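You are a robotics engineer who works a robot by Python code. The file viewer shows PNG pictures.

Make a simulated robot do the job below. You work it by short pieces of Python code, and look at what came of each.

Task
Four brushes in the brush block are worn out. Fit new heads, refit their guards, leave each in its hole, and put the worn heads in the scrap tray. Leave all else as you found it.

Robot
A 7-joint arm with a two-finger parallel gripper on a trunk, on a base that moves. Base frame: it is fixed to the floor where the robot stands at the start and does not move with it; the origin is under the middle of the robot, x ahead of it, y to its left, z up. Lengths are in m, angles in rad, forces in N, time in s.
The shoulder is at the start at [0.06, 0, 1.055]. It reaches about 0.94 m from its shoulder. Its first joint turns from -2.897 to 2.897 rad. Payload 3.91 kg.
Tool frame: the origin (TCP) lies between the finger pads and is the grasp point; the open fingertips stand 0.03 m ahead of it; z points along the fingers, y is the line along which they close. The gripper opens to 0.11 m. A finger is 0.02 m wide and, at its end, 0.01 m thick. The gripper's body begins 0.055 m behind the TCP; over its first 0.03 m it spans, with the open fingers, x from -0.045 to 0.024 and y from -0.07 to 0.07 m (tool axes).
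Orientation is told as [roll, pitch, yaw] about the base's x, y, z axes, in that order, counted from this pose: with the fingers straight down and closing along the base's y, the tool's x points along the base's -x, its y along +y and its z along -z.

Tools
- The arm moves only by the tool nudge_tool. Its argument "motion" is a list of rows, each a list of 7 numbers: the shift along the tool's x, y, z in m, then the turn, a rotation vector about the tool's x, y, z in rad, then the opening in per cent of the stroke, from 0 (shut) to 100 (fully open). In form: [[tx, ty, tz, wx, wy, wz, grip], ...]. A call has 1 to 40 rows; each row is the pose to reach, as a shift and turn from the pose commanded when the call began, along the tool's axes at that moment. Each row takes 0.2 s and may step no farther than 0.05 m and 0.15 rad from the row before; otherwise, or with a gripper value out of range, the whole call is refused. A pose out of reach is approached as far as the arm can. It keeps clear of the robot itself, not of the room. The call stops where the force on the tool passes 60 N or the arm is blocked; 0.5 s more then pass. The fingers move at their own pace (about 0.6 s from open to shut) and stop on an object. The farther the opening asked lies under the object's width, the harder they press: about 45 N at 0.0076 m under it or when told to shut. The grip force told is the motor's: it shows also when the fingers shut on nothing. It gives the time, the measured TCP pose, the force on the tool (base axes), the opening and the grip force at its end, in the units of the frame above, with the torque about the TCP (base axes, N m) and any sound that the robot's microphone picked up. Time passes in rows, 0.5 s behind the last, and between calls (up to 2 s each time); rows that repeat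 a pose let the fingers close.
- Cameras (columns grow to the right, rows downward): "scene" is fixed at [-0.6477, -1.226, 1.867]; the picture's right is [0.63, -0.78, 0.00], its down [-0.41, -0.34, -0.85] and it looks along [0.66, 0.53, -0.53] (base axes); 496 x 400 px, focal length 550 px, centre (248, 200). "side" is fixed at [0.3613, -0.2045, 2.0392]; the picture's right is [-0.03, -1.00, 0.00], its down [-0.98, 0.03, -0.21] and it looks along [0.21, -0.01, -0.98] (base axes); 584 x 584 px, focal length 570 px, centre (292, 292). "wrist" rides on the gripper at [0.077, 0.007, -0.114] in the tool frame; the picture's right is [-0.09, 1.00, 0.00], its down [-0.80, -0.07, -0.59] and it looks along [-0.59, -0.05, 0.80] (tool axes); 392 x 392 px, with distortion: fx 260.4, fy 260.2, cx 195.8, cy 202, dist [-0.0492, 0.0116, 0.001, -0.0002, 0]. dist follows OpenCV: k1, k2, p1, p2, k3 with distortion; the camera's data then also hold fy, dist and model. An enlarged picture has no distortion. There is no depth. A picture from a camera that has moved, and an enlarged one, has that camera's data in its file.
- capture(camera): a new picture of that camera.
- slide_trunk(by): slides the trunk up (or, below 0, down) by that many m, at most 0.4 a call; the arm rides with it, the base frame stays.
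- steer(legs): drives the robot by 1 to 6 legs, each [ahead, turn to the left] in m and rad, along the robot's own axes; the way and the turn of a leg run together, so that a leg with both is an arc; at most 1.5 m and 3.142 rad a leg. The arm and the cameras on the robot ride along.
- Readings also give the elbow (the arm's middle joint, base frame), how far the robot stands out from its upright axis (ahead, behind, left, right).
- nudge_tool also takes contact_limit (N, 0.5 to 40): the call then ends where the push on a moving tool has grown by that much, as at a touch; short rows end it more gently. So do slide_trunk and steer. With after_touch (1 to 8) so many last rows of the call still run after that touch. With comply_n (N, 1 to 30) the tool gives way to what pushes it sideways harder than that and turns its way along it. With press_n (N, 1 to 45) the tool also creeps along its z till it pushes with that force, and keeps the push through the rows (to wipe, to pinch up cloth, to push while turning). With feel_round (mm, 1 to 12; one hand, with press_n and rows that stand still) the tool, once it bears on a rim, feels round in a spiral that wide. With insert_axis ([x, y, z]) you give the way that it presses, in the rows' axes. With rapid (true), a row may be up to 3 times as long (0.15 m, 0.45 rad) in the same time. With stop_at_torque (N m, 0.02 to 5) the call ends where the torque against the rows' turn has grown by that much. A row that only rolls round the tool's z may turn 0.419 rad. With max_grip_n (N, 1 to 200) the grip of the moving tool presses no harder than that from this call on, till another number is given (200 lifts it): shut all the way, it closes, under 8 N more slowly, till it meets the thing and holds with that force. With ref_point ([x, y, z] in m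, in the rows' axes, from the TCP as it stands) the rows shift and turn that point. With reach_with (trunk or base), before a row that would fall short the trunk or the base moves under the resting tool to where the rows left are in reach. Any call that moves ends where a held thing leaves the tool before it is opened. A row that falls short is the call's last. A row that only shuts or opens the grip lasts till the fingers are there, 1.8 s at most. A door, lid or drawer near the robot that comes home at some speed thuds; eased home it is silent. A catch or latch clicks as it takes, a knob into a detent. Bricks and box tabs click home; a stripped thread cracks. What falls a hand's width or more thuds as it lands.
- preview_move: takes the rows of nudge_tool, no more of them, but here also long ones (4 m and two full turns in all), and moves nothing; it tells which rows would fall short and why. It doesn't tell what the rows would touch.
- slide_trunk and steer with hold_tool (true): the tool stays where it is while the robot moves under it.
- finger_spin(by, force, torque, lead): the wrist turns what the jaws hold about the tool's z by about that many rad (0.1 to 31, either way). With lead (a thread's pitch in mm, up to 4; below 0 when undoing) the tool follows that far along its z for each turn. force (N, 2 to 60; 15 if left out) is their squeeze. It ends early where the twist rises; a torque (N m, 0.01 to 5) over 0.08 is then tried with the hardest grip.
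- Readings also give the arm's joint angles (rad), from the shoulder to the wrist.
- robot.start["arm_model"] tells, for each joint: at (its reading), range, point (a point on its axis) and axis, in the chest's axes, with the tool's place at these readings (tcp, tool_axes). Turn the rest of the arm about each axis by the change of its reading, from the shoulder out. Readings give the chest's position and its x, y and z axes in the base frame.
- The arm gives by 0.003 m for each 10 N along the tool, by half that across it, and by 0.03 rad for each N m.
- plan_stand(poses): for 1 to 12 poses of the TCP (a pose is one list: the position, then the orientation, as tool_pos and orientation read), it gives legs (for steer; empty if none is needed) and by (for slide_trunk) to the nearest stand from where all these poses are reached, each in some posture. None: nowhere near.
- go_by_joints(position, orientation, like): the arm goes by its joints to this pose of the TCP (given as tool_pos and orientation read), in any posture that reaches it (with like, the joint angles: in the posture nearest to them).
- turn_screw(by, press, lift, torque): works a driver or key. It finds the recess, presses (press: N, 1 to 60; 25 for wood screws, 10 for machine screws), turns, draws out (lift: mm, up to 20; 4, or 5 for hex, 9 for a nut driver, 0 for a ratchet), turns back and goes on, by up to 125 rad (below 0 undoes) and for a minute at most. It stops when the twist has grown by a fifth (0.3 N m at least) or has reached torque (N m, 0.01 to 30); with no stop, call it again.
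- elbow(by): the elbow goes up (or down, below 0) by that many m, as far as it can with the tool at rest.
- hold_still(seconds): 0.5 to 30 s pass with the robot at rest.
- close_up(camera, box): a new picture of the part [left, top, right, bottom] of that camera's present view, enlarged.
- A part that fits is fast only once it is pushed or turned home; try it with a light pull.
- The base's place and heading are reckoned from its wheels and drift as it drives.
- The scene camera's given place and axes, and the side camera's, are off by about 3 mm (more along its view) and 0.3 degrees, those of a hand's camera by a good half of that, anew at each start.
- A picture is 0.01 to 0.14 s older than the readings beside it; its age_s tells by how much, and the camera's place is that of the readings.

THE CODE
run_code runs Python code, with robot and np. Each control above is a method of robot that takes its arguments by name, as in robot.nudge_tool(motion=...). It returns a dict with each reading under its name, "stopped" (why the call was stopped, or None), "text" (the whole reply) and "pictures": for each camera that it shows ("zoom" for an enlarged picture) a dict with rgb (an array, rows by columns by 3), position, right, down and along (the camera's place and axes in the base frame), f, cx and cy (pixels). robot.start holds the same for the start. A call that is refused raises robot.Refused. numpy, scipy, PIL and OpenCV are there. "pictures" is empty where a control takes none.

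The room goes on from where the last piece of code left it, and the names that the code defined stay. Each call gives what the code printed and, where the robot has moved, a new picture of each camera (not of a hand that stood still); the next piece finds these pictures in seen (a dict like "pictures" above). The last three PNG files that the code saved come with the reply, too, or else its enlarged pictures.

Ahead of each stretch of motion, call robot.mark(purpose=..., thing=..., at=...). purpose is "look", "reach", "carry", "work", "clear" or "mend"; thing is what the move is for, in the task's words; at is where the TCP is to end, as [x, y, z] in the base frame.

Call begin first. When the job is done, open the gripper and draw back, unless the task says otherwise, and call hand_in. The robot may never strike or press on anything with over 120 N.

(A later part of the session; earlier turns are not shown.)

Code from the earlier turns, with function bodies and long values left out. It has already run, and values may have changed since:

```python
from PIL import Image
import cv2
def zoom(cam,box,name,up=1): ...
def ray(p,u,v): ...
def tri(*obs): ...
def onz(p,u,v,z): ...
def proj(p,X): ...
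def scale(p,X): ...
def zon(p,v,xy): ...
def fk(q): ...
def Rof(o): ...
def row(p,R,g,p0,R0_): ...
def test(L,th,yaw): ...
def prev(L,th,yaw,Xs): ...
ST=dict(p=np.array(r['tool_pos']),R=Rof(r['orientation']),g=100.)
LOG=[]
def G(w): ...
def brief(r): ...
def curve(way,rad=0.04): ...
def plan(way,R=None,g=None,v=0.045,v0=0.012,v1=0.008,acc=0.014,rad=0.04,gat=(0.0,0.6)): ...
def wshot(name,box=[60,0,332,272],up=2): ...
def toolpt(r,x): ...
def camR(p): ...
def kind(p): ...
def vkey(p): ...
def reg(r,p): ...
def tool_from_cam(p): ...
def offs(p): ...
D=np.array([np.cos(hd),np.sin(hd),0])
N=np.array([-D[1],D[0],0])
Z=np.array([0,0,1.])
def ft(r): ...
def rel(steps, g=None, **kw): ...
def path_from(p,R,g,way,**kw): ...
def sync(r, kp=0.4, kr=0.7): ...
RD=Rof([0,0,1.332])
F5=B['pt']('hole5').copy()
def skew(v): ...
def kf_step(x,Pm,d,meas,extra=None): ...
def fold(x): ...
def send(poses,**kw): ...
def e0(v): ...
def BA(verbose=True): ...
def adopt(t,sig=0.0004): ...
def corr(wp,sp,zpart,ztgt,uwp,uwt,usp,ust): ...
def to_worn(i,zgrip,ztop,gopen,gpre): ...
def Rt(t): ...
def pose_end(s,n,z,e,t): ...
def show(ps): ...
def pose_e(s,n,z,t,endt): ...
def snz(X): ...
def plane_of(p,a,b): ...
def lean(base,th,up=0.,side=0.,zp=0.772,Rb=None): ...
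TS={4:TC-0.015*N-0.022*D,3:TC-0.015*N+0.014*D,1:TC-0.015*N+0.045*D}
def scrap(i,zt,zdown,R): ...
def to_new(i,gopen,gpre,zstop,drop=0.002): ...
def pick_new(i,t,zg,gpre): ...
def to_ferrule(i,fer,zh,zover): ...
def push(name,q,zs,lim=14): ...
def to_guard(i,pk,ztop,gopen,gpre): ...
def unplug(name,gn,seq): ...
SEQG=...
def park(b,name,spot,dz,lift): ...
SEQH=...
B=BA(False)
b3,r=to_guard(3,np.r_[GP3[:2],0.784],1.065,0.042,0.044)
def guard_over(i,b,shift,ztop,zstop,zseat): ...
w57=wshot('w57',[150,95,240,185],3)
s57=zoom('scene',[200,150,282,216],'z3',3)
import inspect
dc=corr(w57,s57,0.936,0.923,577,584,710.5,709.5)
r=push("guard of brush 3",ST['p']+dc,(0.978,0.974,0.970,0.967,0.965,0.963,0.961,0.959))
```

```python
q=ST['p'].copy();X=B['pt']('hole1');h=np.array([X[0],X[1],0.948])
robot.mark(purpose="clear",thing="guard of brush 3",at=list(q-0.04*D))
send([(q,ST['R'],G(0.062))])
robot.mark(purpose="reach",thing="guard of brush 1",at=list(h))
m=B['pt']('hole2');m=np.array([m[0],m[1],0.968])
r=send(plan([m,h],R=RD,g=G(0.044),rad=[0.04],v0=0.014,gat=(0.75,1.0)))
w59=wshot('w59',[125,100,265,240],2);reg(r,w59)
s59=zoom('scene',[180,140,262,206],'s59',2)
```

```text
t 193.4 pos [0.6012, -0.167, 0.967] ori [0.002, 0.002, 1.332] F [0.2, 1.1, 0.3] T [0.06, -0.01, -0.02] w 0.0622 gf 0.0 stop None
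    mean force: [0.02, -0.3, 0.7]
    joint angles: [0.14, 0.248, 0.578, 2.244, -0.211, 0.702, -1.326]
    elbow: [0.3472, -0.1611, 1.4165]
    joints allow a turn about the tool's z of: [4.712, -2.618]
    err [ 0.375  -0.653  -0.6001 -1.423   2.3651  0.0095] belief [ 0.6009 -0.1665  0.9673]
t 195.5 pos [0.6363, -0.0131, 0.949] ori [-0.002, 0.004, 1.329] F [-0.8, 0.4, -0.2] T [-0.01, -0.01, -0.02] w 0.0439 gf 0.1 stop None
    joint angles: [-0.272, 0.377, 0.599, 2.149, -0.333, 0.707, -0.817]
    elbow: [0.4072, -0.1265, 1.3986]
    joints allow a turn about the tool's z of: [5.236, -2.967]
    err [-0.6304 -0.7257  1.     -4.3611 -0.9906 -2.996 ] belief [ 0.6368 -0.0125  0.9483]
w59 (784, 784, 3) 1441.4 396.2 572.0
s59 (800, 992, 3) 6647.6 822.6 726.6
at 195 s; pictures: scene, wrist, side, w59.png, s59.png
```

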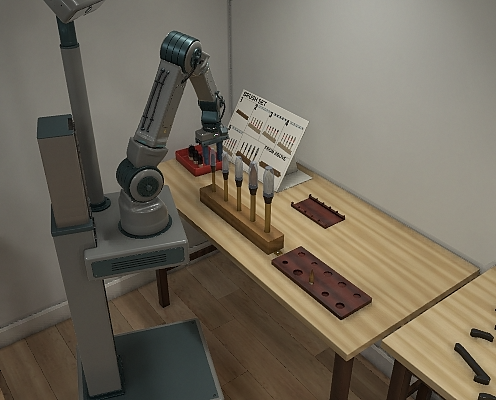

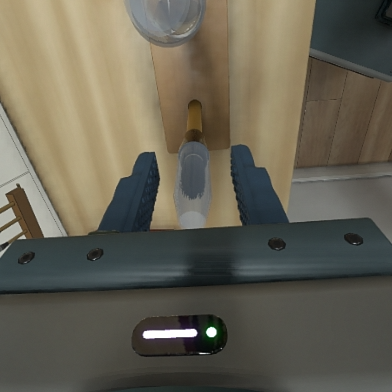

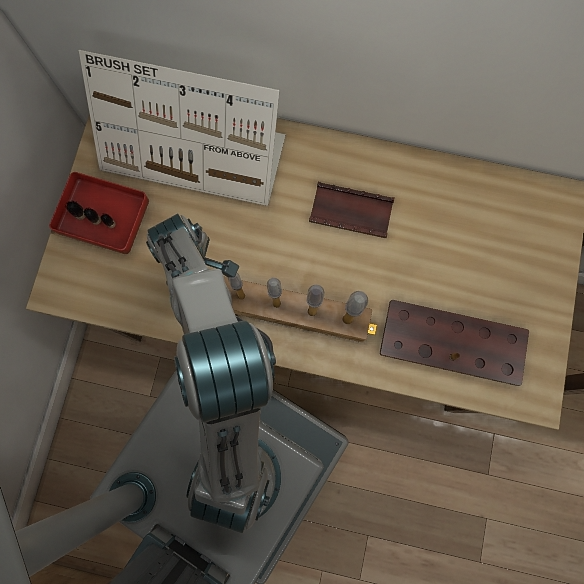

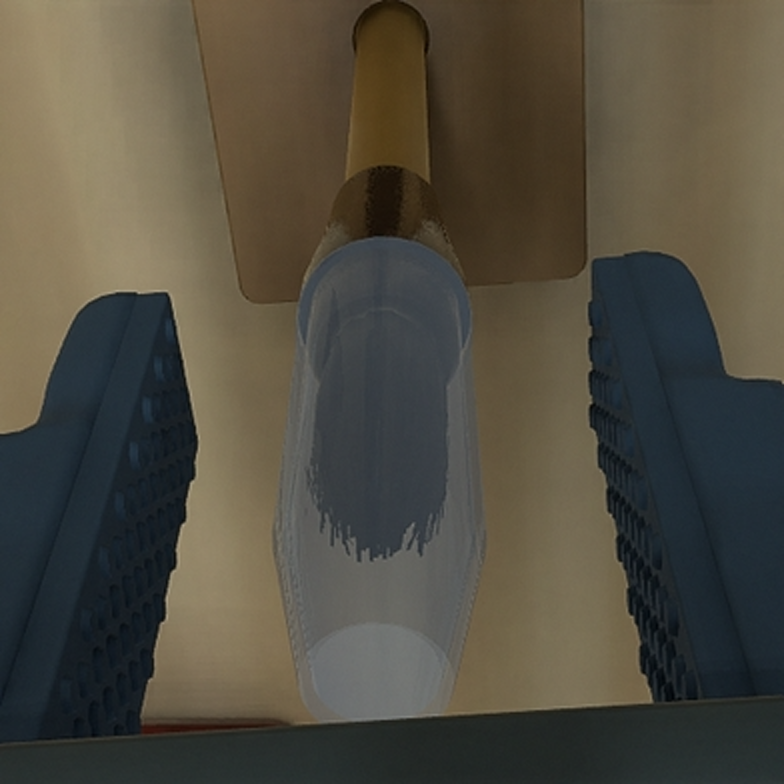

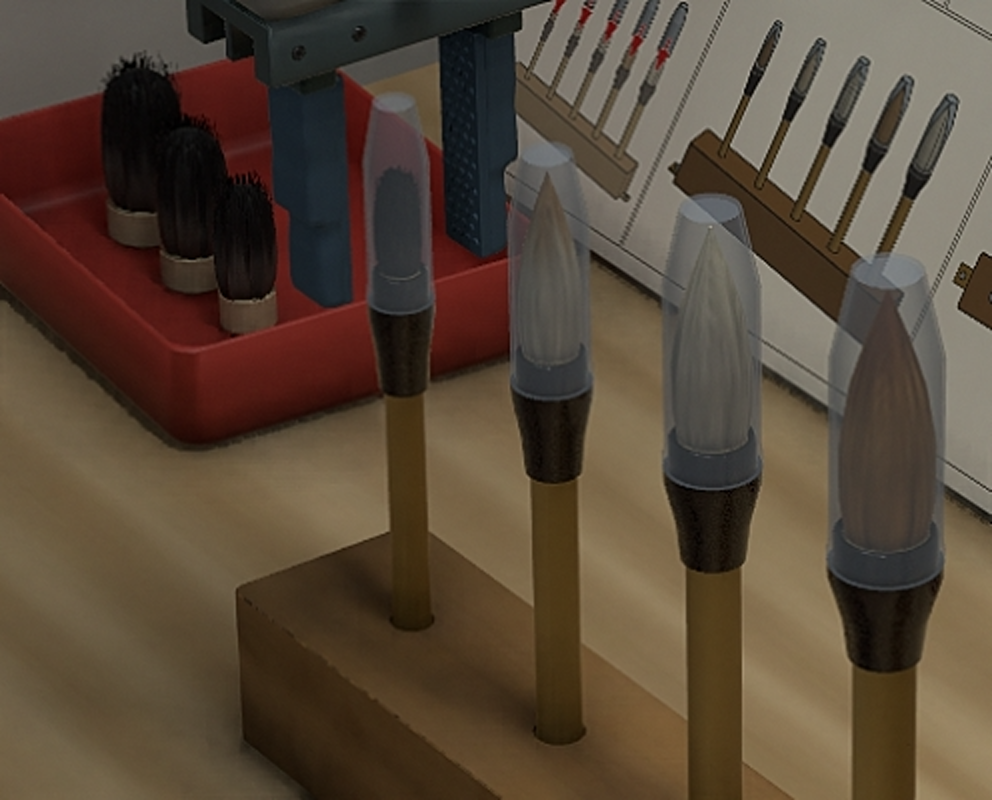

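```python
b1,r=unplug("guard of brush 1",25,SEQG)
s60=zoom('scene',[180,140,262,206],'s60',2)
```

```text
t 196.8 pos [0.6367, -0.0127, 0.9488] ori [0.0, 0.004, 1.329] F [0.8, -0.2, 0.3] T [0.04, 0.02, 0.03] w 0.0201 gf 22.2 stop None
    mean force: [0.04, -0.21, 0.09]
    joint angles: [-0.274, 0.379, 0.599, 2.147, -0.333, 0.707, -0.815]
    elbow: [0.4072, -0.1265, 1.3986]
    joints allow a turn about the tool's z of: [5.236, -2.967]
    err [-0.1273 -0.2106  0.459  -3.8851  0.952  -3.    ] belief [ 0.6368 -0.0125  0.9485]
t 198.4 pos [0.6472, -0.014, 0.9544] ori [0.053, 0.001, 1.33] F [-1.6, 0.3, -0.5] T [0.02, 0.06, -0.02] w 0.0201 gf 22.0 stop None
    joint angles: [-0.246, 0.412, 0.614, 2.08, -0.297, 0.787, -0.871]
    elbow: [0.4174, -0.1324, 1.3891]
    joints allow a turn about the tool's z of: [5.236, -2.793]
    heard: pop
    err [-0.6595  1.169  -1.099  -0.7075  1.2024 -2.0012] belief [ 0.6478 -0.015   0.9552]
F(N,D,Z) -1.6256026695430927 0.08611597281788491 -0.5 T about lean axis 0.06302531921239465 tilt 0.05297754154185582
s60 (800, 992, 3) 6647.6 822.6 726.6
at 198 s; pictures: scene, wrist, side, s60.png
```

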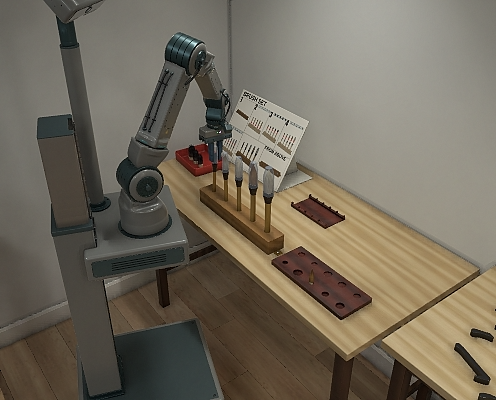

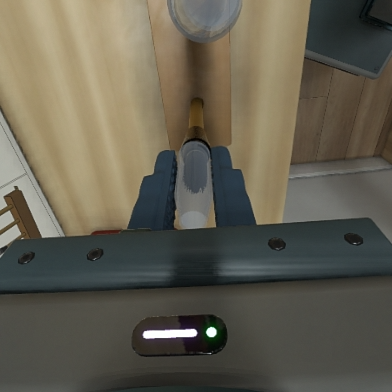

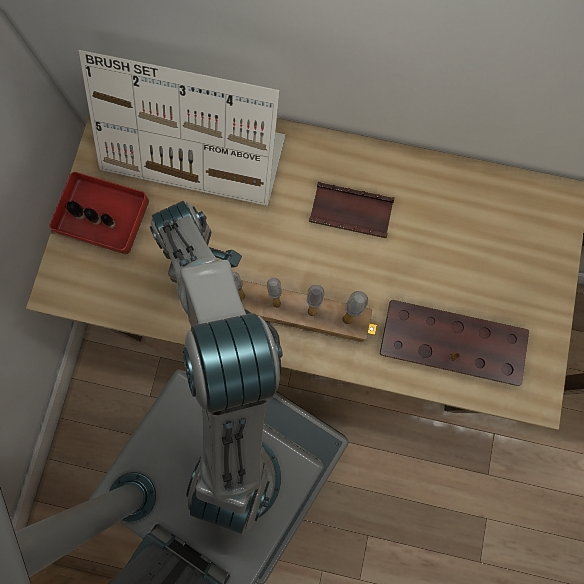

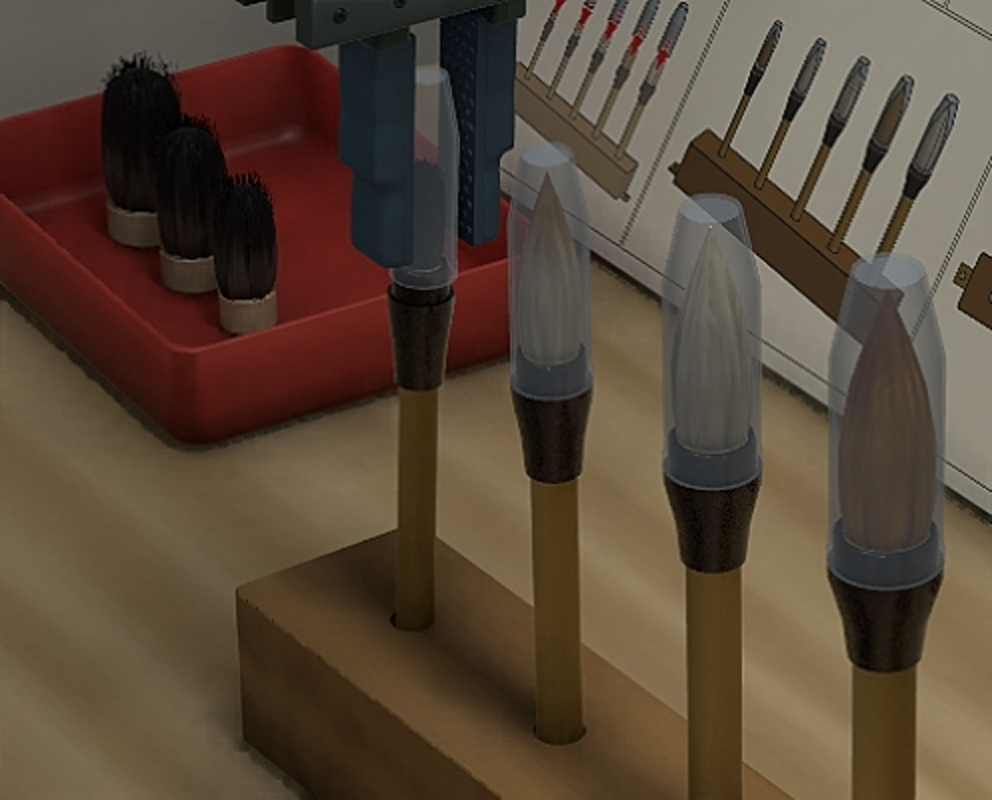

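```python
spot=B['pt']('hole1')+0.125*N
pk1,r=park(b1,"guard of brush 1",spot,0.169,0.060)
print(pk1)
s61=zoom('scene',[180,140,280,220],'s61',2)
d61=zoom('side',[170,215,267,312],'d61',1)
```

```text
t 201.9 pos [0.7578, -0.0414, 0.786] ori [0.0, 0.003, 1.33] F [-0.1, -0.1, 0.7] T [-0.01, -0.02, -0.01] w 0.0201 gf 22.2 stop None
    joint angles: [-0.401, 0.901, 0.379, 1.763, -0.555, 0.586, -0.794]
    elbow: [0.5571, -0.1359, 1.2652]
    joints allow a turn about the tool's z of: [5.061, -2.618]
    err [-0.5988  0.4774  0.659  -2.9142  0.7125 -2.    ] belief [ 0.7583 -0.0418  0.7855]
t 203.2 pos [0.7583, -0.0409, 0.7802] ori [0.0, 0.004, 1.33] F [0.4, -0.6, -0.4] T [0.0, 0.06, -0.01] w 0.0201 gf 21.7 stop stopped in row 4: the force on the tool changed by as much as was asked; the commanded pose now lies on the row's line, as far along as the tool got
    joint angles: [-0.407, 0.911, 0.374, 1.759, -0.559, 0.581, -0.791]
    elbow: [0.5606, -0.1347, 1.2618]
    joints allow a turn about the tool's z of: [5.061, -2.618]
    stopped in row 4: the force on the tool changed by as much as was asked; the commanded pose now lies on the row's line, as far along as the tool got
    err [ 0.0003  0.8984  0.     -3.8855  0.95   -2.    ] belief [ 0.7583 -0.0417  0.7802]
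[ 0.7583 -0.0417  0.7802]
s61 (800, 992, 3) 5451.0 674.6 598.4
d61 (584, 584, 3) 3433.6 734.5 463.6
at 203 s; pictures: scene, wrist, side, s61.png, d61.png
```

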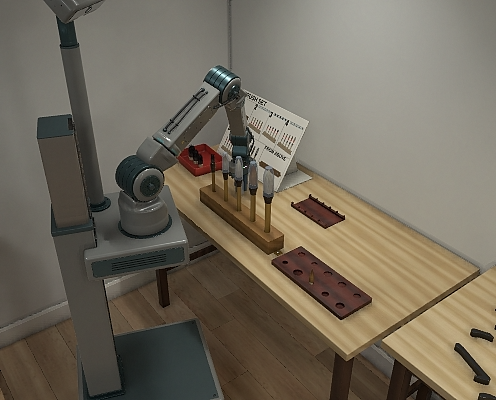

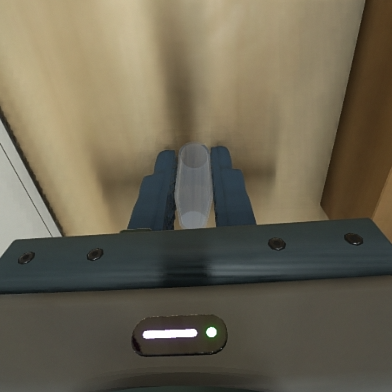

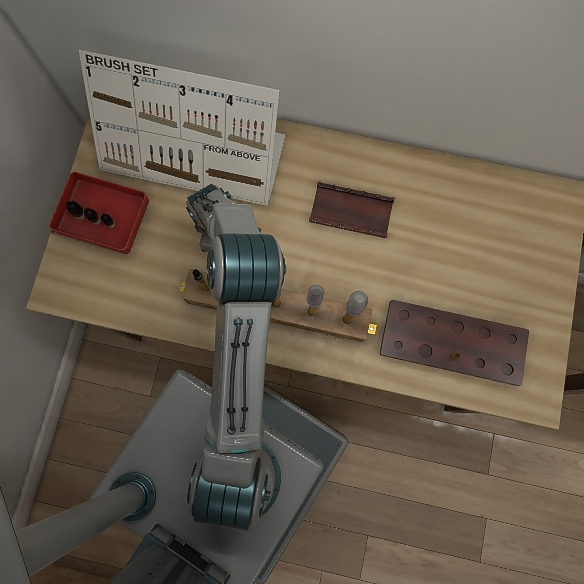

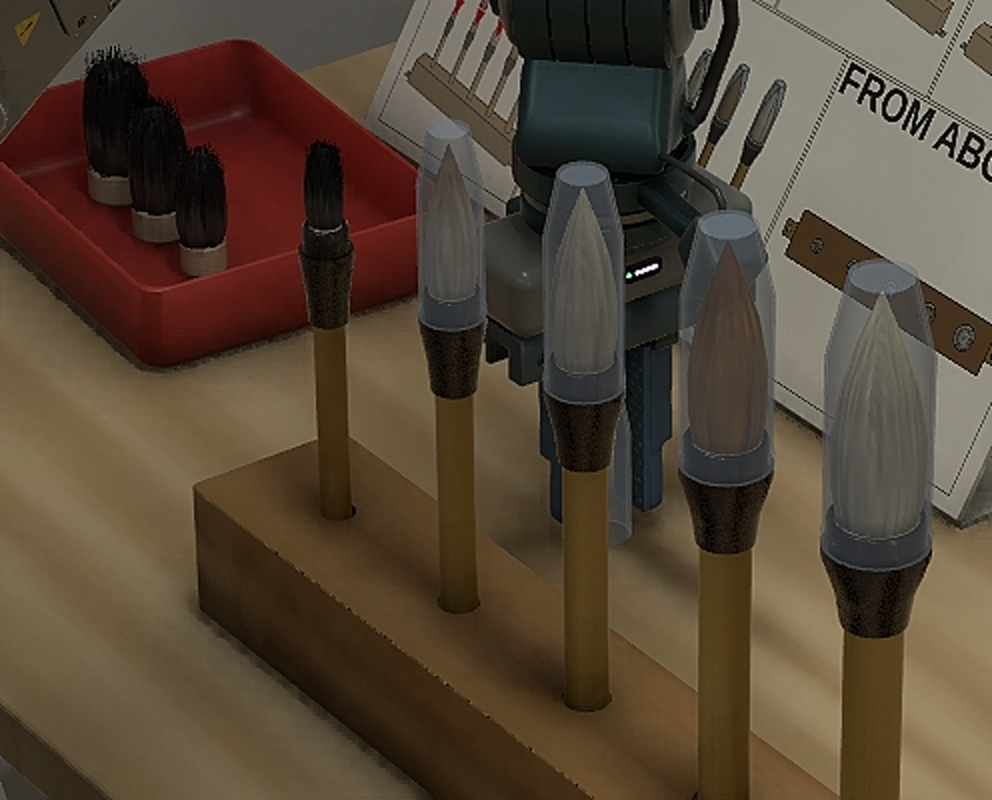

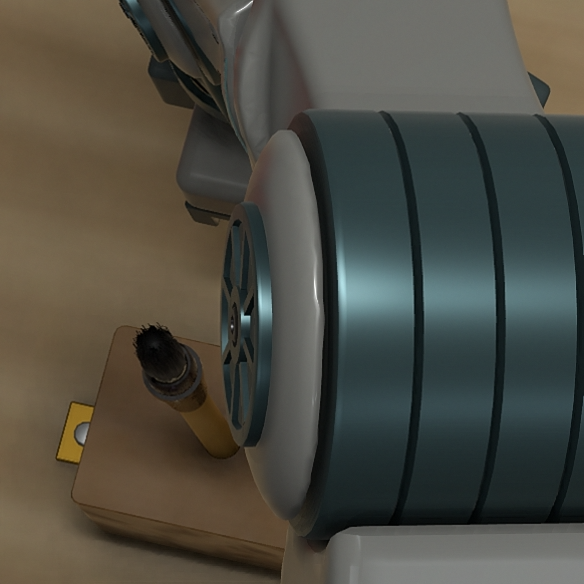

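```python
s62=zoom('scene',[198,148,228,184],'s62',2)
d62=zoom('side',[180,260,220,300],'d62',1)
print(tri([(B['fix'](s61),323,147),(B['fix'](d61),153,338)]) if False else '')
```

```text
s62 (800, 992, 3) 12211.0 1273.8 1155.6
d62 (584, 584, 3) 8326.5 1635.2 467.2
at 203 s; pictures: s62.png, d62.png
```

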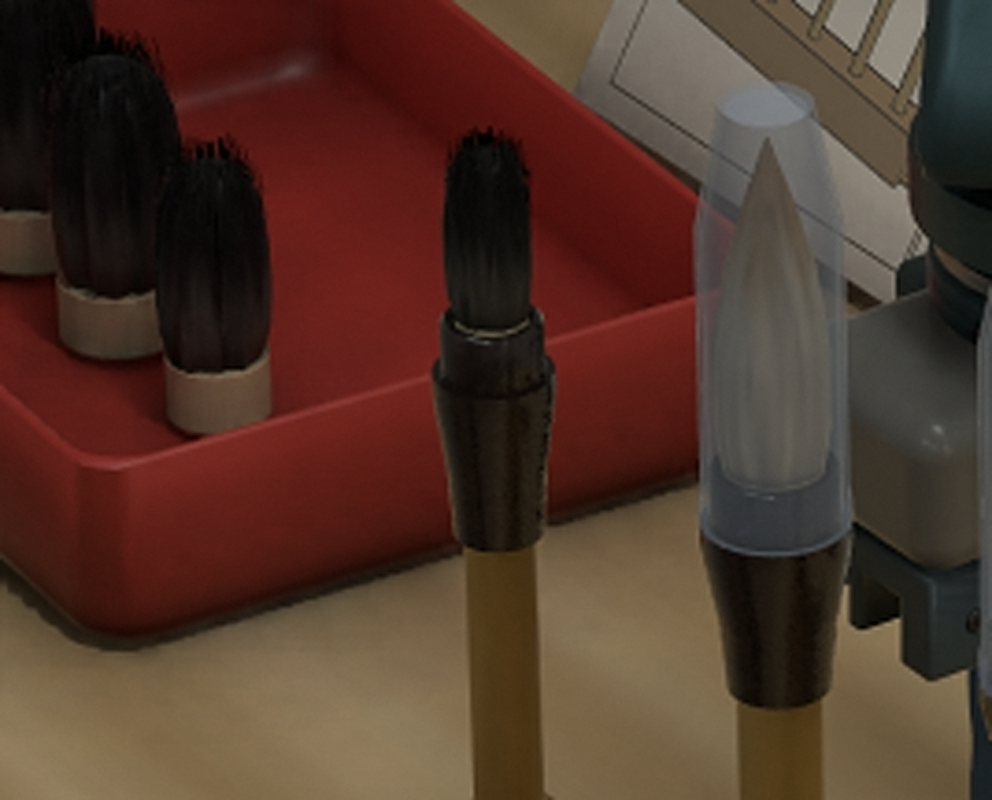

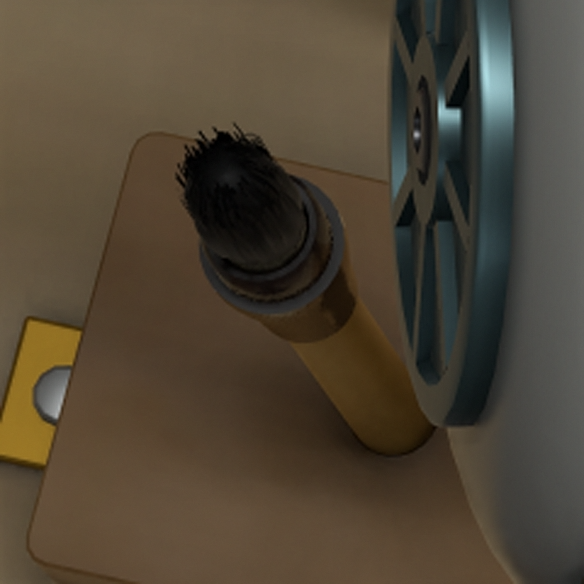

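```python
fs_,fd_=B['fix'](s62),B['fix'](d62)
print('neck top',tri((fs_,491,320),(fd_,260,226)))
print('shoulder',tri((fs_,493,371),(fd_,273,246)))
print('head top',tri((fs_,486,143),(fd_,223,170)))
print(scale(fs_,np.array([.637,-.012,.92])), 'b1',b1)
```

```text
neck top (array([ 0.6364, -0.0116,  0.9163]), [0.0001, 0.0001])
shoulder (array([ 0.6358, -0.0121,  0.9072]), [0.0001, 0.0001])
head top (array([ 0.6363, -0.012 ,  0.9489]), [0.0, 0.0])
0.0001629155471916881 b1 [ 0.6368 -0.0125  0.9483]
at 203 s; pictures: none, as the robot has not moved
```

```python
pk1,r=to_worn(1,0.951,1.005,0.040,0.036)
w63=wshot('w63',[125,100,265,240],2);reg(r,w63)
s63=zoom('scene',[190,140,262,220],'s63',2)
```

```text
t 203.7 pos [0.7584, -0.0407, 0.78] ori [0.0, 0.004, 1.33] F [-0.4, -0.9, -0.6] T [0.01, 0.02, -0.02] w 0.0399 gf 0.0 stop None
    mean force: [0.09, -0.25, 0.24]
    joint angles: [-0.407, 0.911, 0.374, 1.759, -0.559, 0.581, -0.791]
    elbow: [0.5606, -0.1347, 1.2618]
    joints allow a turn about the tool's z of: [5.061, -2.618]
    err [ 0.1042  0.9552 -0.1998 -3.8936  0.9285 -2.0245] belief [ 0.7583 -0.0415  0.7801]
t 206.6 pos [0.6366, -0.013, 0.9508] ori [-0.002, 0.001, 1.332] F [0.3, 0.2, -0.1] T [-0.01, 0.02, 0.03] w 0.0361 gf 0.1 stop None
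    joint angles: [-0.264, 0.372, 0.602, 2.149, -0.323, 0.707, -0.833]
    elbow: [0.4086, -0.1243, 1.3985]
    joints allow a turn about the tool's z of: [5.236, -2.967]
    err [-0.3304 -0.6257 -0.2    -1.4447 -1.7067  0.001 ] belief [ 0.6369 -0.0125  0.9509]
w63 (784, 784, 3) 1441.4 396.2 572.0
s63 (800, 992, 3) 5495.0 716.0 600.0
at 207 s; pictures: scene, wrist, side, w63.png, s63.png
```

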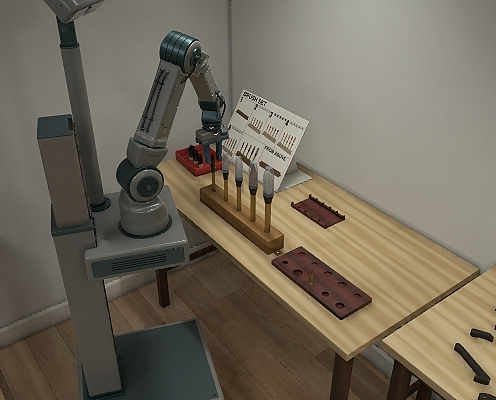

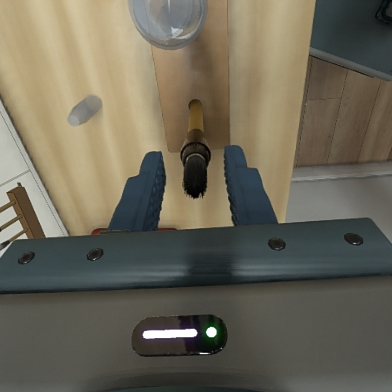

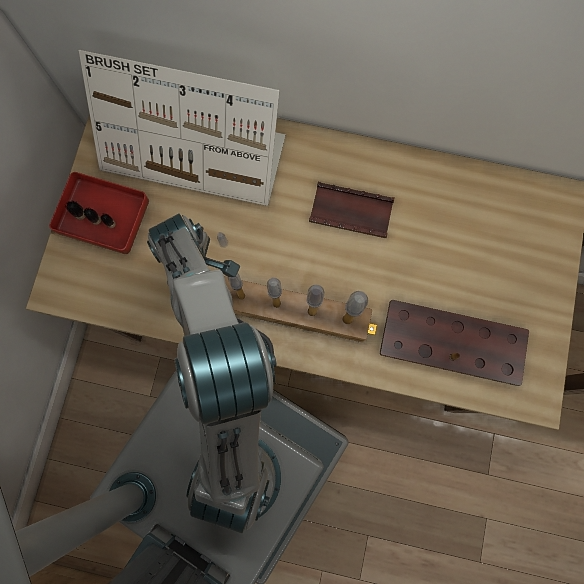

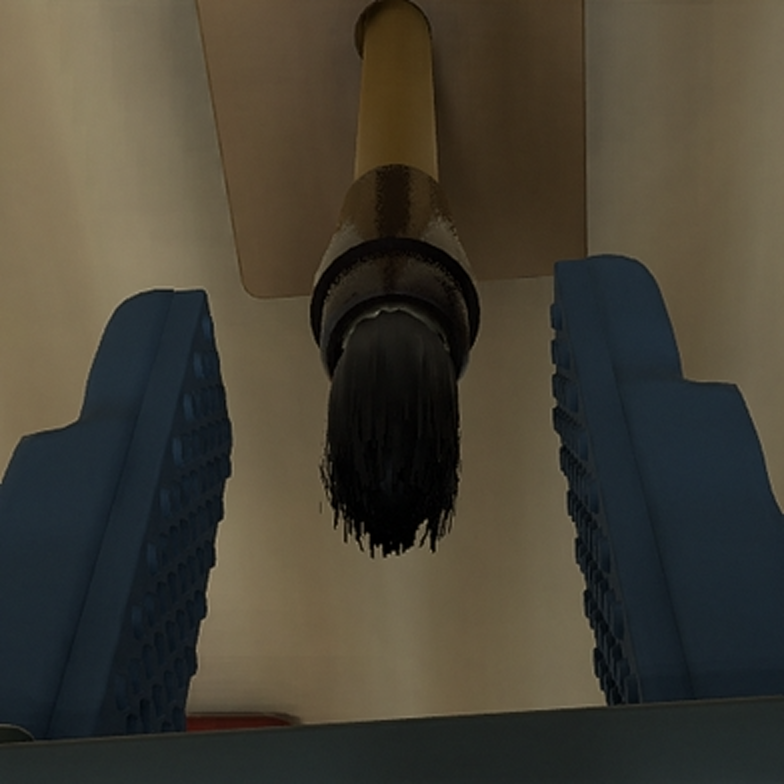

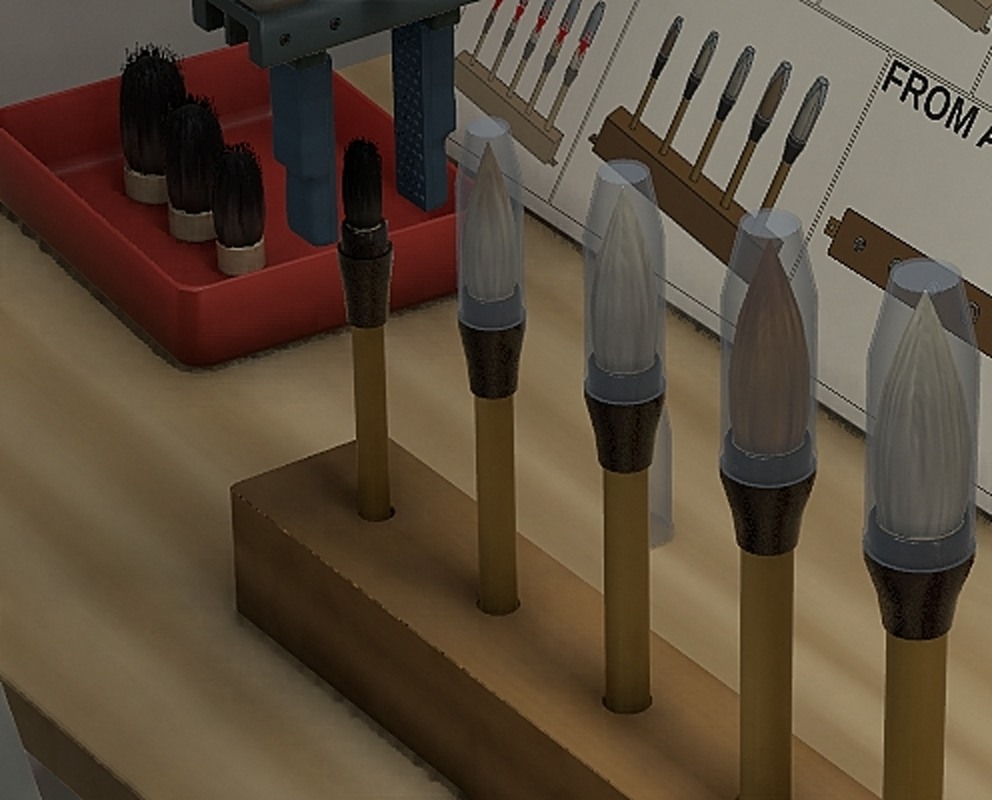

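```python
bh1,r=unplug("worn head of brush 1",30,SEQH)
s64=zoom('scene',[190,140,250,210],'s64',2)
w64=wshot('w64',[125,100,265,240],2)
```

```text
t 207.8 pos [0.6358, -0.0121, 0.951] ori [-0.002, 0.001, 1.33] F [-0.5, 0.3, 0.2] T [-0.02, -0.02, 0.01] w 0.0121 gf 24.6 stop None
    mean force: [-0.07, 0.14, 0.18]
    joint angles: [-0.264, 0.37, 0.602, 2.15, -0.321, 0.707, -0.833]
    elbow: [0.4061, -0.1258, 1.4]
    joints allow a turn about the tool's z of: [5.236, -2.967]
    err [-1.0727  0.3725  0.0733 -1.4464 -1.7053 -1.999 ] belief [ 0.6367 -0.0124  0.9509]
t 210.0 pos [0.6483, -0.0156, 0.9686] ori [0.052, -0.001, 1.328] F [0.8, 0.0, -0.2] T [-0.02, 0.06, 0.01] w 0.0121 gf 26.1 stop None
    joint angles: [-0.234, 0.384, 0.625, 2.066, -0.272, 0.822, -0.894]
    elbow: [0.4088, -0.1351, 1.3949]
    joints allow a turn about the tool's z of: [5.236, -2.793]
    heard: pop
    err [ 0.8016 -0.5467 -0.0242  0.9976 -0.245  -4.0007] belief [ 0.6476 -0.0151  0.9686]
F(N,D,Z) 0.7773975786939118 -0.1888200324140509 -0.2 T about lean axis 0.053584317591692104 tilt 0.051971519913800696
s64 (800, 992, 3) 6280.0 816.0 685.8
w64 (784, 784, 3) 1441.4 396.2 572.0
at 210 s; pictures: scene, wrist, side, s64.png, w64.png
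```

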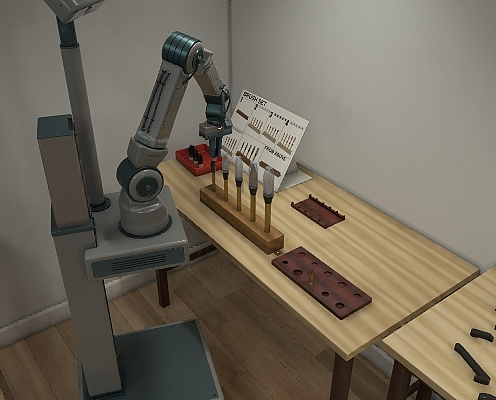

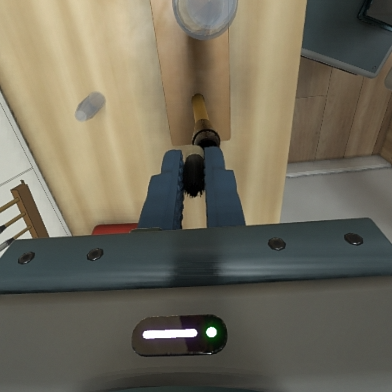

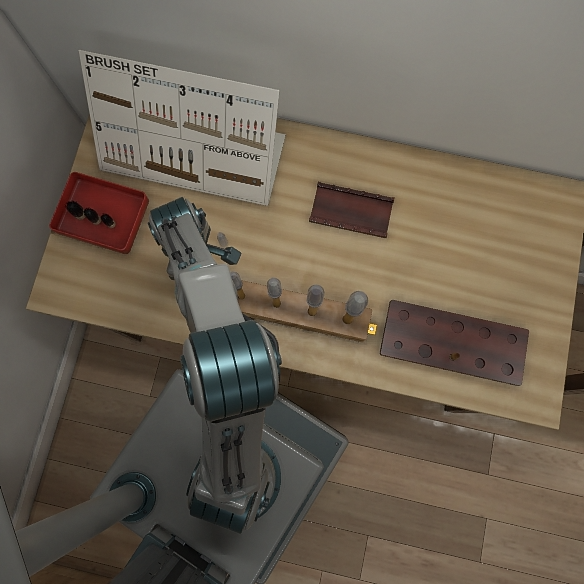

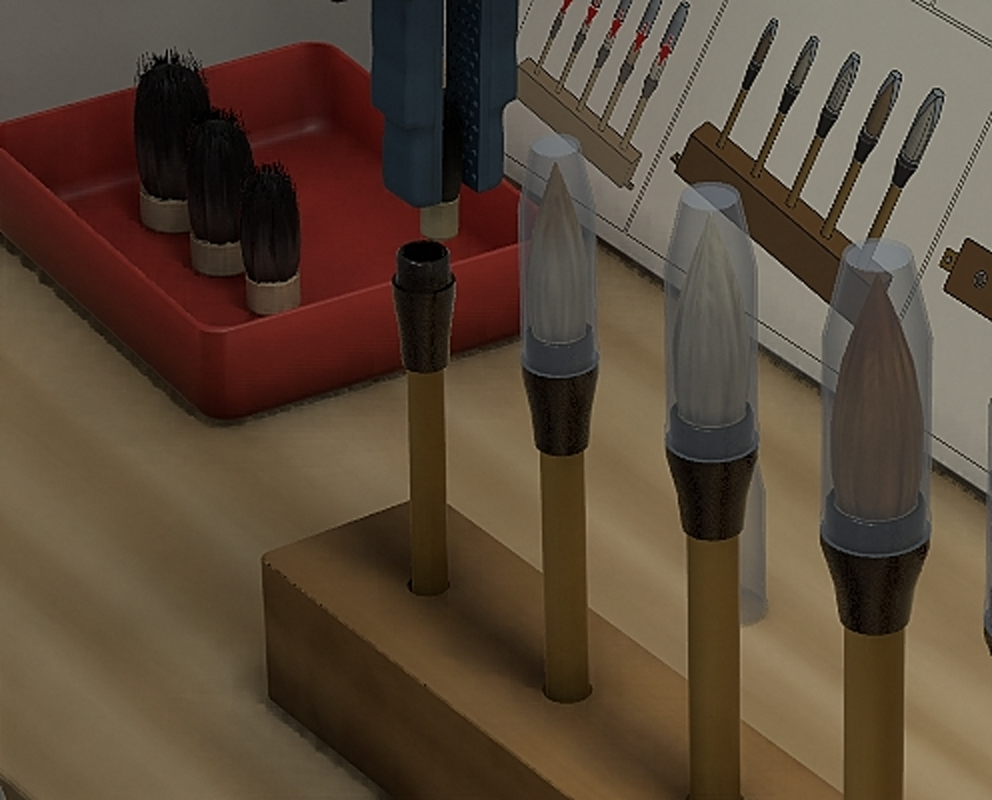

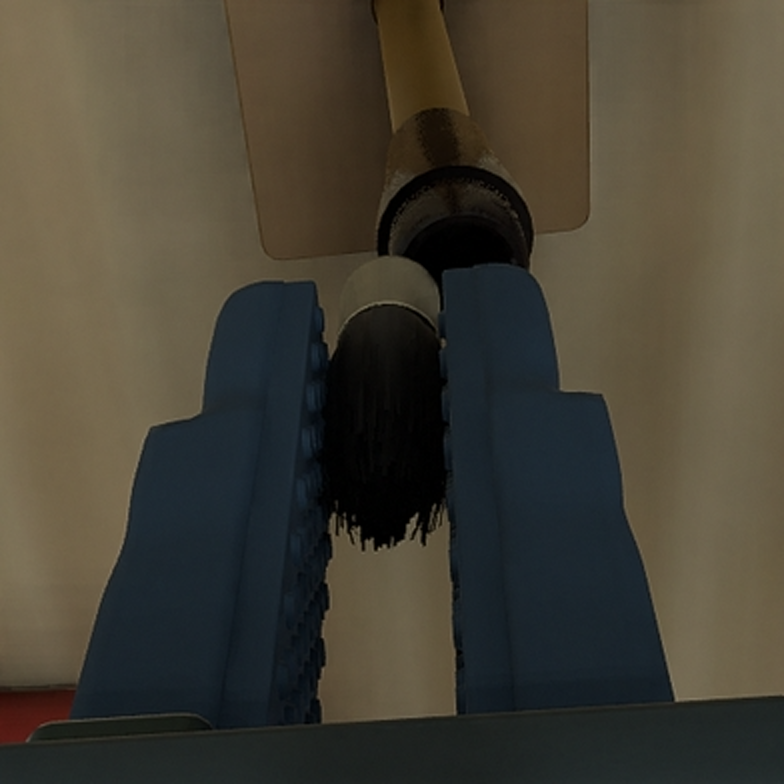

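```python
d65=zoom('side',[45,160,165,280],'d65',1)
fd_=B['fix'](d65);im=d65['rgb'].copy()
for k,t in TS.items():
    for z,c in((0.746,(0,255,0)),(0.78,(255,255,0))):
        u=proj(fd_,np.array([t[0],t[1],z]));cv2.circle(im,(int(u[0]),int(u[1])),3,c,-1)
Image.fromarray(im).save('d65.png')
s65=zoom('scene',[170,135,230,183],'s65',2)
print([ (l[0]['clock'],np.round(l[1],4)) for l in LOG if l[1][1]>0.15 and l[1][2]<0.81])
```

```text
d65 (584, 584, 3) 2775.5 1202.1 642.4
s65 (800, 992, 3) 9085.0 1289.6 1077.8
Traceback (most recent call last):
  File "code92", line 8, in <module>
    print([ (l[0]['clock'],np.round(l[1],4)) for l in LOG if l[1][1]>0.15 and l[1][2]<0.81])
                                                             ~^^^
KeyError: 1
at 210 s; pictures: d65.png, s65.png
```

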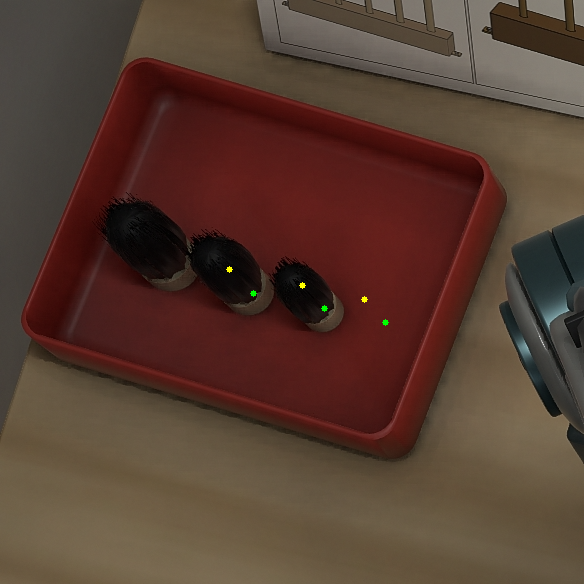

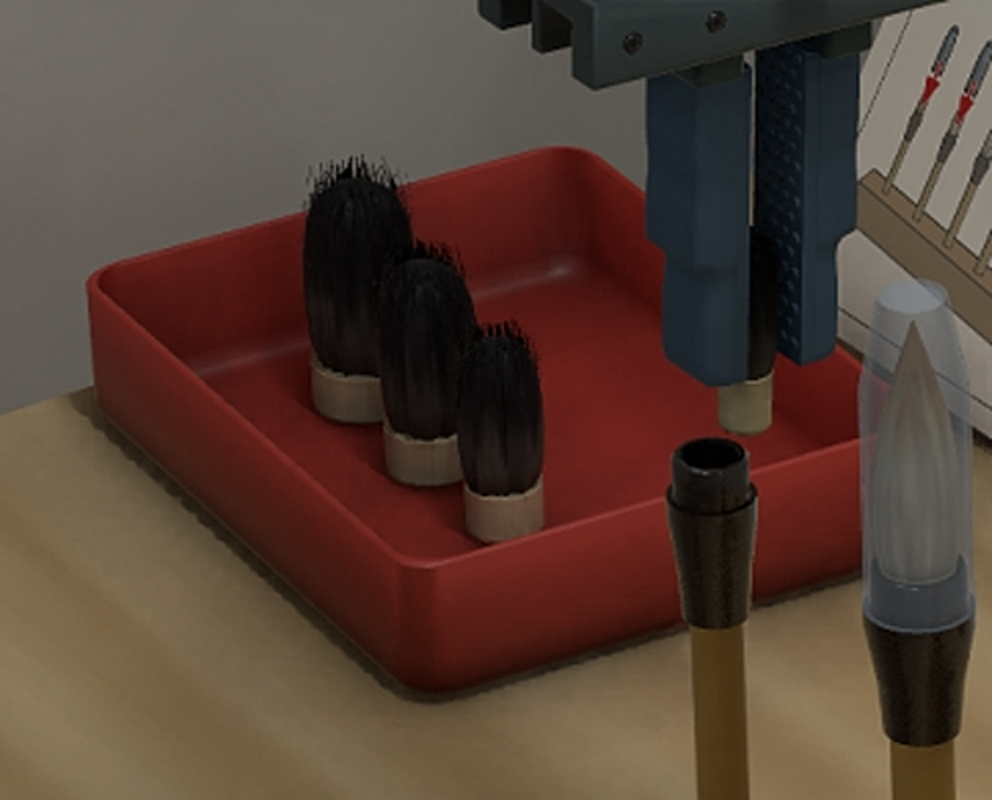

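```python
print(tri((B['fix'](s65),505,522),(B['fix'](d65),325,314)))
for l in LOG:
    try:
        if l[1][1]>0.15 and l[1][2]<0.81: print(l[0]['clock'],np.round(l[1],4),l[0]['orientation'],l[0]['gripper_width'],l[0]['wrist_force'])
    except Exception: pass
# plug bottom below the TCP
X=ST['p'];p=B['fix'](s65)
for dz in (0.043,0.045,0.047): print(dz,proj(p,X+ST['R']@[0,0,dz]))
```

```text
(array([0.8063, 0.2244, 0.7449]), [0.0004, 0.0004])
33.7 [0.8234 0.2869 0.8   ] [0.001, -0.004, 1.327] 0.0265 [0.5, -0.5, 0.8]
35.0 [0.8274 0.2866 0.7941] [-0.007, 0.002, 1.333] 0.0265 [0.7, 0.3, 0.8]
35.5 [0.8269 0.2865 0.7929] [-0.007, 0.002, 1.333] 0.0455 [-0.5, 0.2, 1.2]
83.4 [0.8145 0.2499 0.795 ] [0.002, 0.008, 1.334] 0.0231 [0.3, 1.0, 3.1]
116.2 [0.8169 0.2594 0.7933] [0.003, -0.048, 1.33] 0.0231 [0.0, 0.2, 0.1]
116.8 [0.8171 0.2593 0.7909] [0.007, -0.045, 1.329] 0.0399 [0.6, 0.4, -0.2]
165.2 [0.8081 0.2251 0.7952] [0.005, 0.001, 1.333] 0.0191 [0.8, -1.0, -0.1]
165.9 [0.808  0.2251 0.7928] [0.002, -0.006, 1.332] 0.0362 [-1.0, 0.7, 0.2]
0.043 [744.3248 407.1186]
0.045 [744.2013 415.313 ]
0.047 [744.0779 423.4991]
at 210 s; pictures: none, as the robot has not moved
```

```python
h=ST['p'].copy();t=np.array([TS[1][0],TS[1][1],0.794])
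robot.mark(purpose="carry",thing="worn head of brush 1",at=list(t))
r=send(plan([h+0.02*Z+0.005*N,[t[0],t[1],0.93],t],R=RD,v0=0.014,v1=0.005,rad=[0.018,0.07]))
s66=zoom('scene',[170,135,230,183],'s66',2)
d66=zoom('side',[180,260,220,300],'d66',1)
s67=zoom('scene',[198,148,228,184],'s67',2)
```

```text
t 213.2 pos [0.8014, 0.1952, 0.7949] ori [0.005, 0.0, 1.331] F [0.4, -0.5, 0.1] T [-0.03, 0.0, -0.02] w 0.0121 gf 26.3 stop None
    joint angles: [-0.808, 1.1, 0.44, 1.276, -0.511, 0.88, -0.55]
    elbow: [0.5842, 0.003, 1.1987]
    joints allow a turn about the tool's z of: [4.363, -2.793]
    err [ 0.4023  0.6458  0.9     1.1851  4.8575 -1.    ] belief [0.8011 0.1947 0.7942]
s66 (800, 992, 3) 9085.0 1289.6 1077.8
d66 (584, 584, 3) 8326.5 1635.2 467.2
s67 (800, 992, 3) 12211.0 1273.8 1155.6
at 213 s; pictures: scene, wrist, side, s66.png, d66.png, s67.png
```

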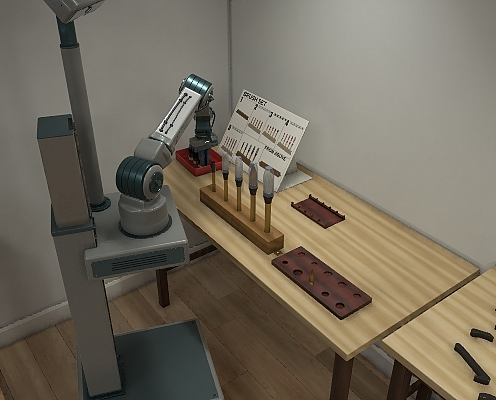

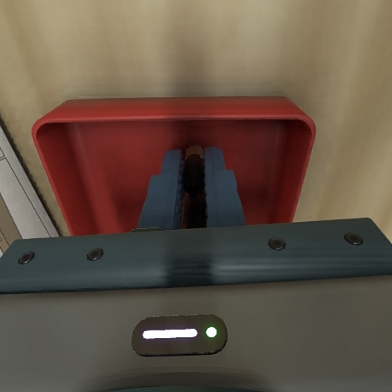

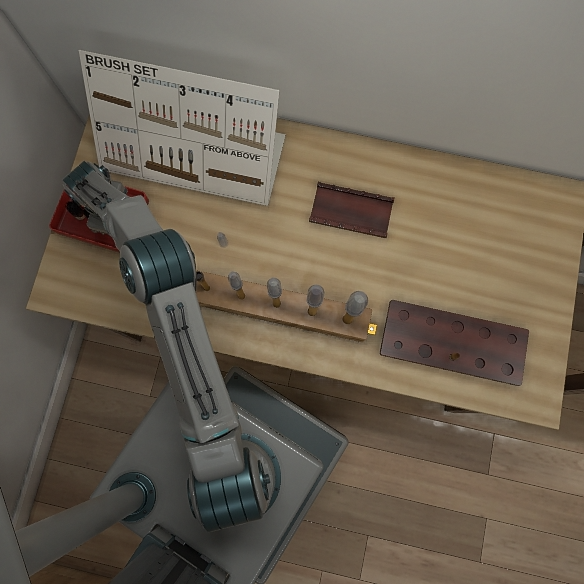

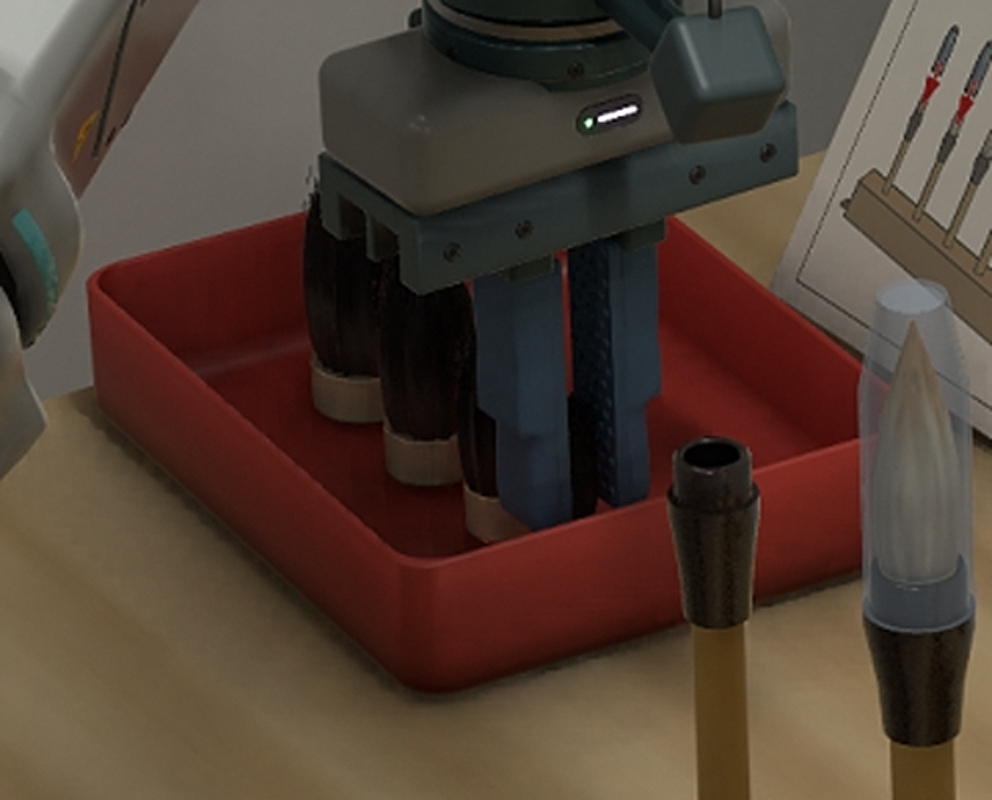

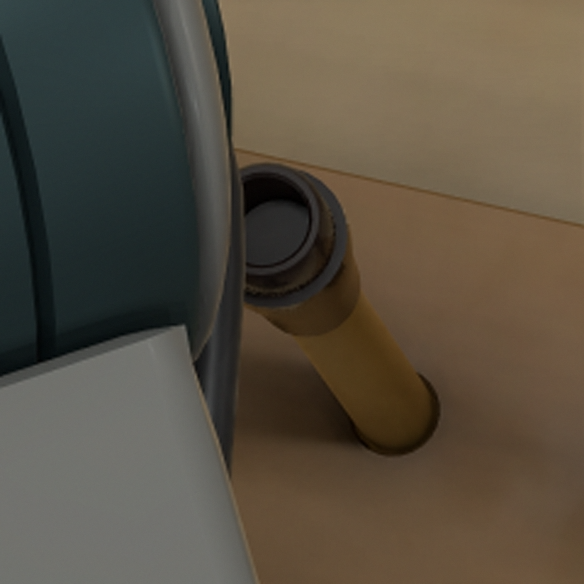

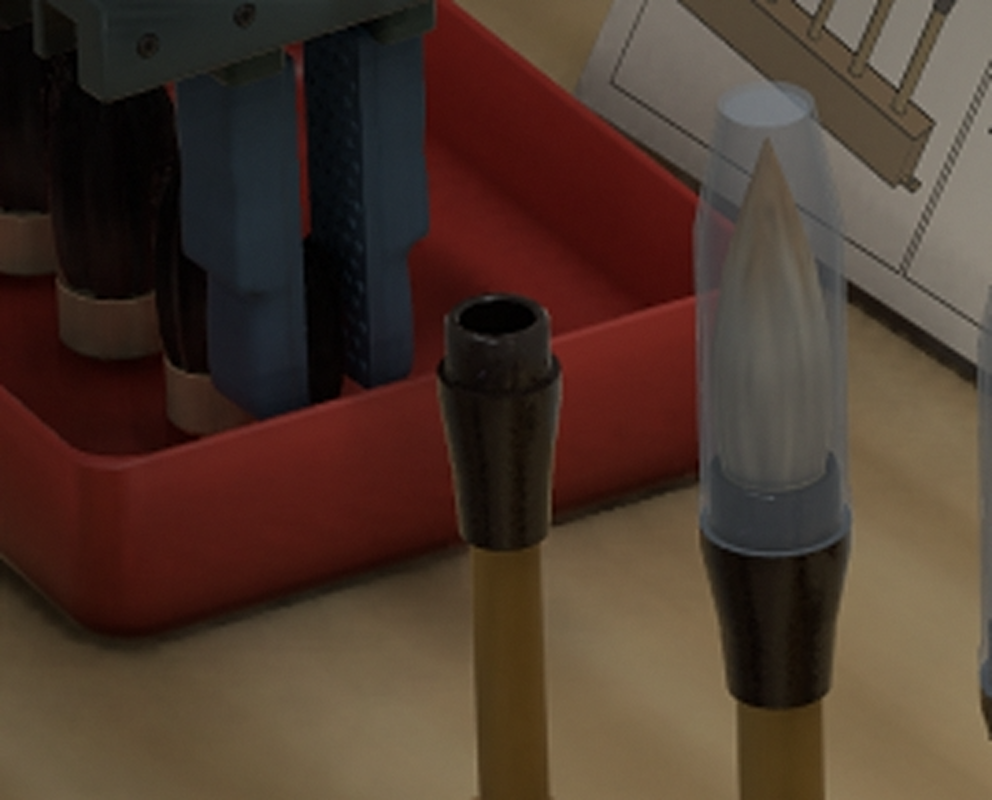

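```python
fer1,e=tri((B['fix'](s67),497,318),(B['fix'](d66),266,220));print(fer1,e)
for l in LOG:
    try:
        if l[1][1]<-0.45 or (l[0]['clock']>166 and l[0]['clock']<192): print(l[0]['clock'],np.round(l[1],4),l[0]['tool_pos'],l[0]['gripper_width'],l[0]['wrist_force'])
    except Exception: pass
d68=zoom('side',[435,335,475,375],'d68',1)
s68=zoom('scene',[295,262,335,294],'s68',1)
```

```text
[ 0.637  -0.0125  0.9166] [0.0001, 0.0001]
41.8 [ 0.4943 -0.5017  0.8404] [0.4944, -0.5019, 0.8404] 0.0496 [0.3, -0.7, 0.9]
43.9 [ 0.4932 -0.5003  0.7963] [0.4934, -0.5004, 0.797] 0.0281 [-0.2, 0.1, 0.0]
123.4 [ 0.4496 -0.6814  0.8347] [0.4497, -0.6831, 0.8343] 0.0462 [0.2, 1.1, -0.8]
125.6 [ 0.45   -0.6808  0.7956] [0.451, -0.6806, 0.7949] 0.0246 [0.6, 0.0, 1.0]
172.1 [ 0.4638 -0.6204  0.8278] [0.464, -0.6197, 0.8274] 0.0417 [0.5, -0.4, 0.1]
174.1 [ 0.4643 -0.6202  0.7965] [0.4648, -0.6193, 0.7976] 0.0206 [0.5, -0.5, 0.4]
178.7 [ 0.5994 -0.1681  0.9872] [0.6004, -0.1683, 0.9875] 0.0206 [0.0, 0.0, -0.4]
179.4 [ 0.5979 -0.1674  0.9846] [0.5985, -0.1676, 0.9843] 0.0206 [-0.3, -0.5, -0.4]
181.6 [ 0.5981 -0.1666  0.9699] [0.5984, -0.1656, 0.9699] 0.0206 [0.0, 0.6, 2.4]
182.1 [ 0.5982 -0.1663  0.9698] [0.5984, -0.1655, 0.9698] 0.0419 [0.1, 0.1, 0.4]
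185.3 [ 0.7207 -0.1989  0.784 ] [0.7215, -0.1993, 0.7839] 0.0438 [-0.2, -0.1, 0.0]
186.5 [ 0.7212 -0.1967  0.7842] [0.7206, -0.197, 0.7846] 0.028 [0.4, -1.0, 0.2]
189.7 [ 0.599  -0.1681  1.0221] [0.5993, -0.1689, 1.0224] 0.028 [0.0, 0.0, 1.0]
190.9 [ 0.6011 -0.1666  0.9803] [0.6012, -0.1663, 0.9813] 0.028 [0.0, -0.1, 0.5]
d68 (584, 584, 3) 8326.5 -2087.8 -627.8
s68 (400, 496, 3) 6813.7 -582.8 -767.2
at 213 s; pictures: d68.png, s68.png
```

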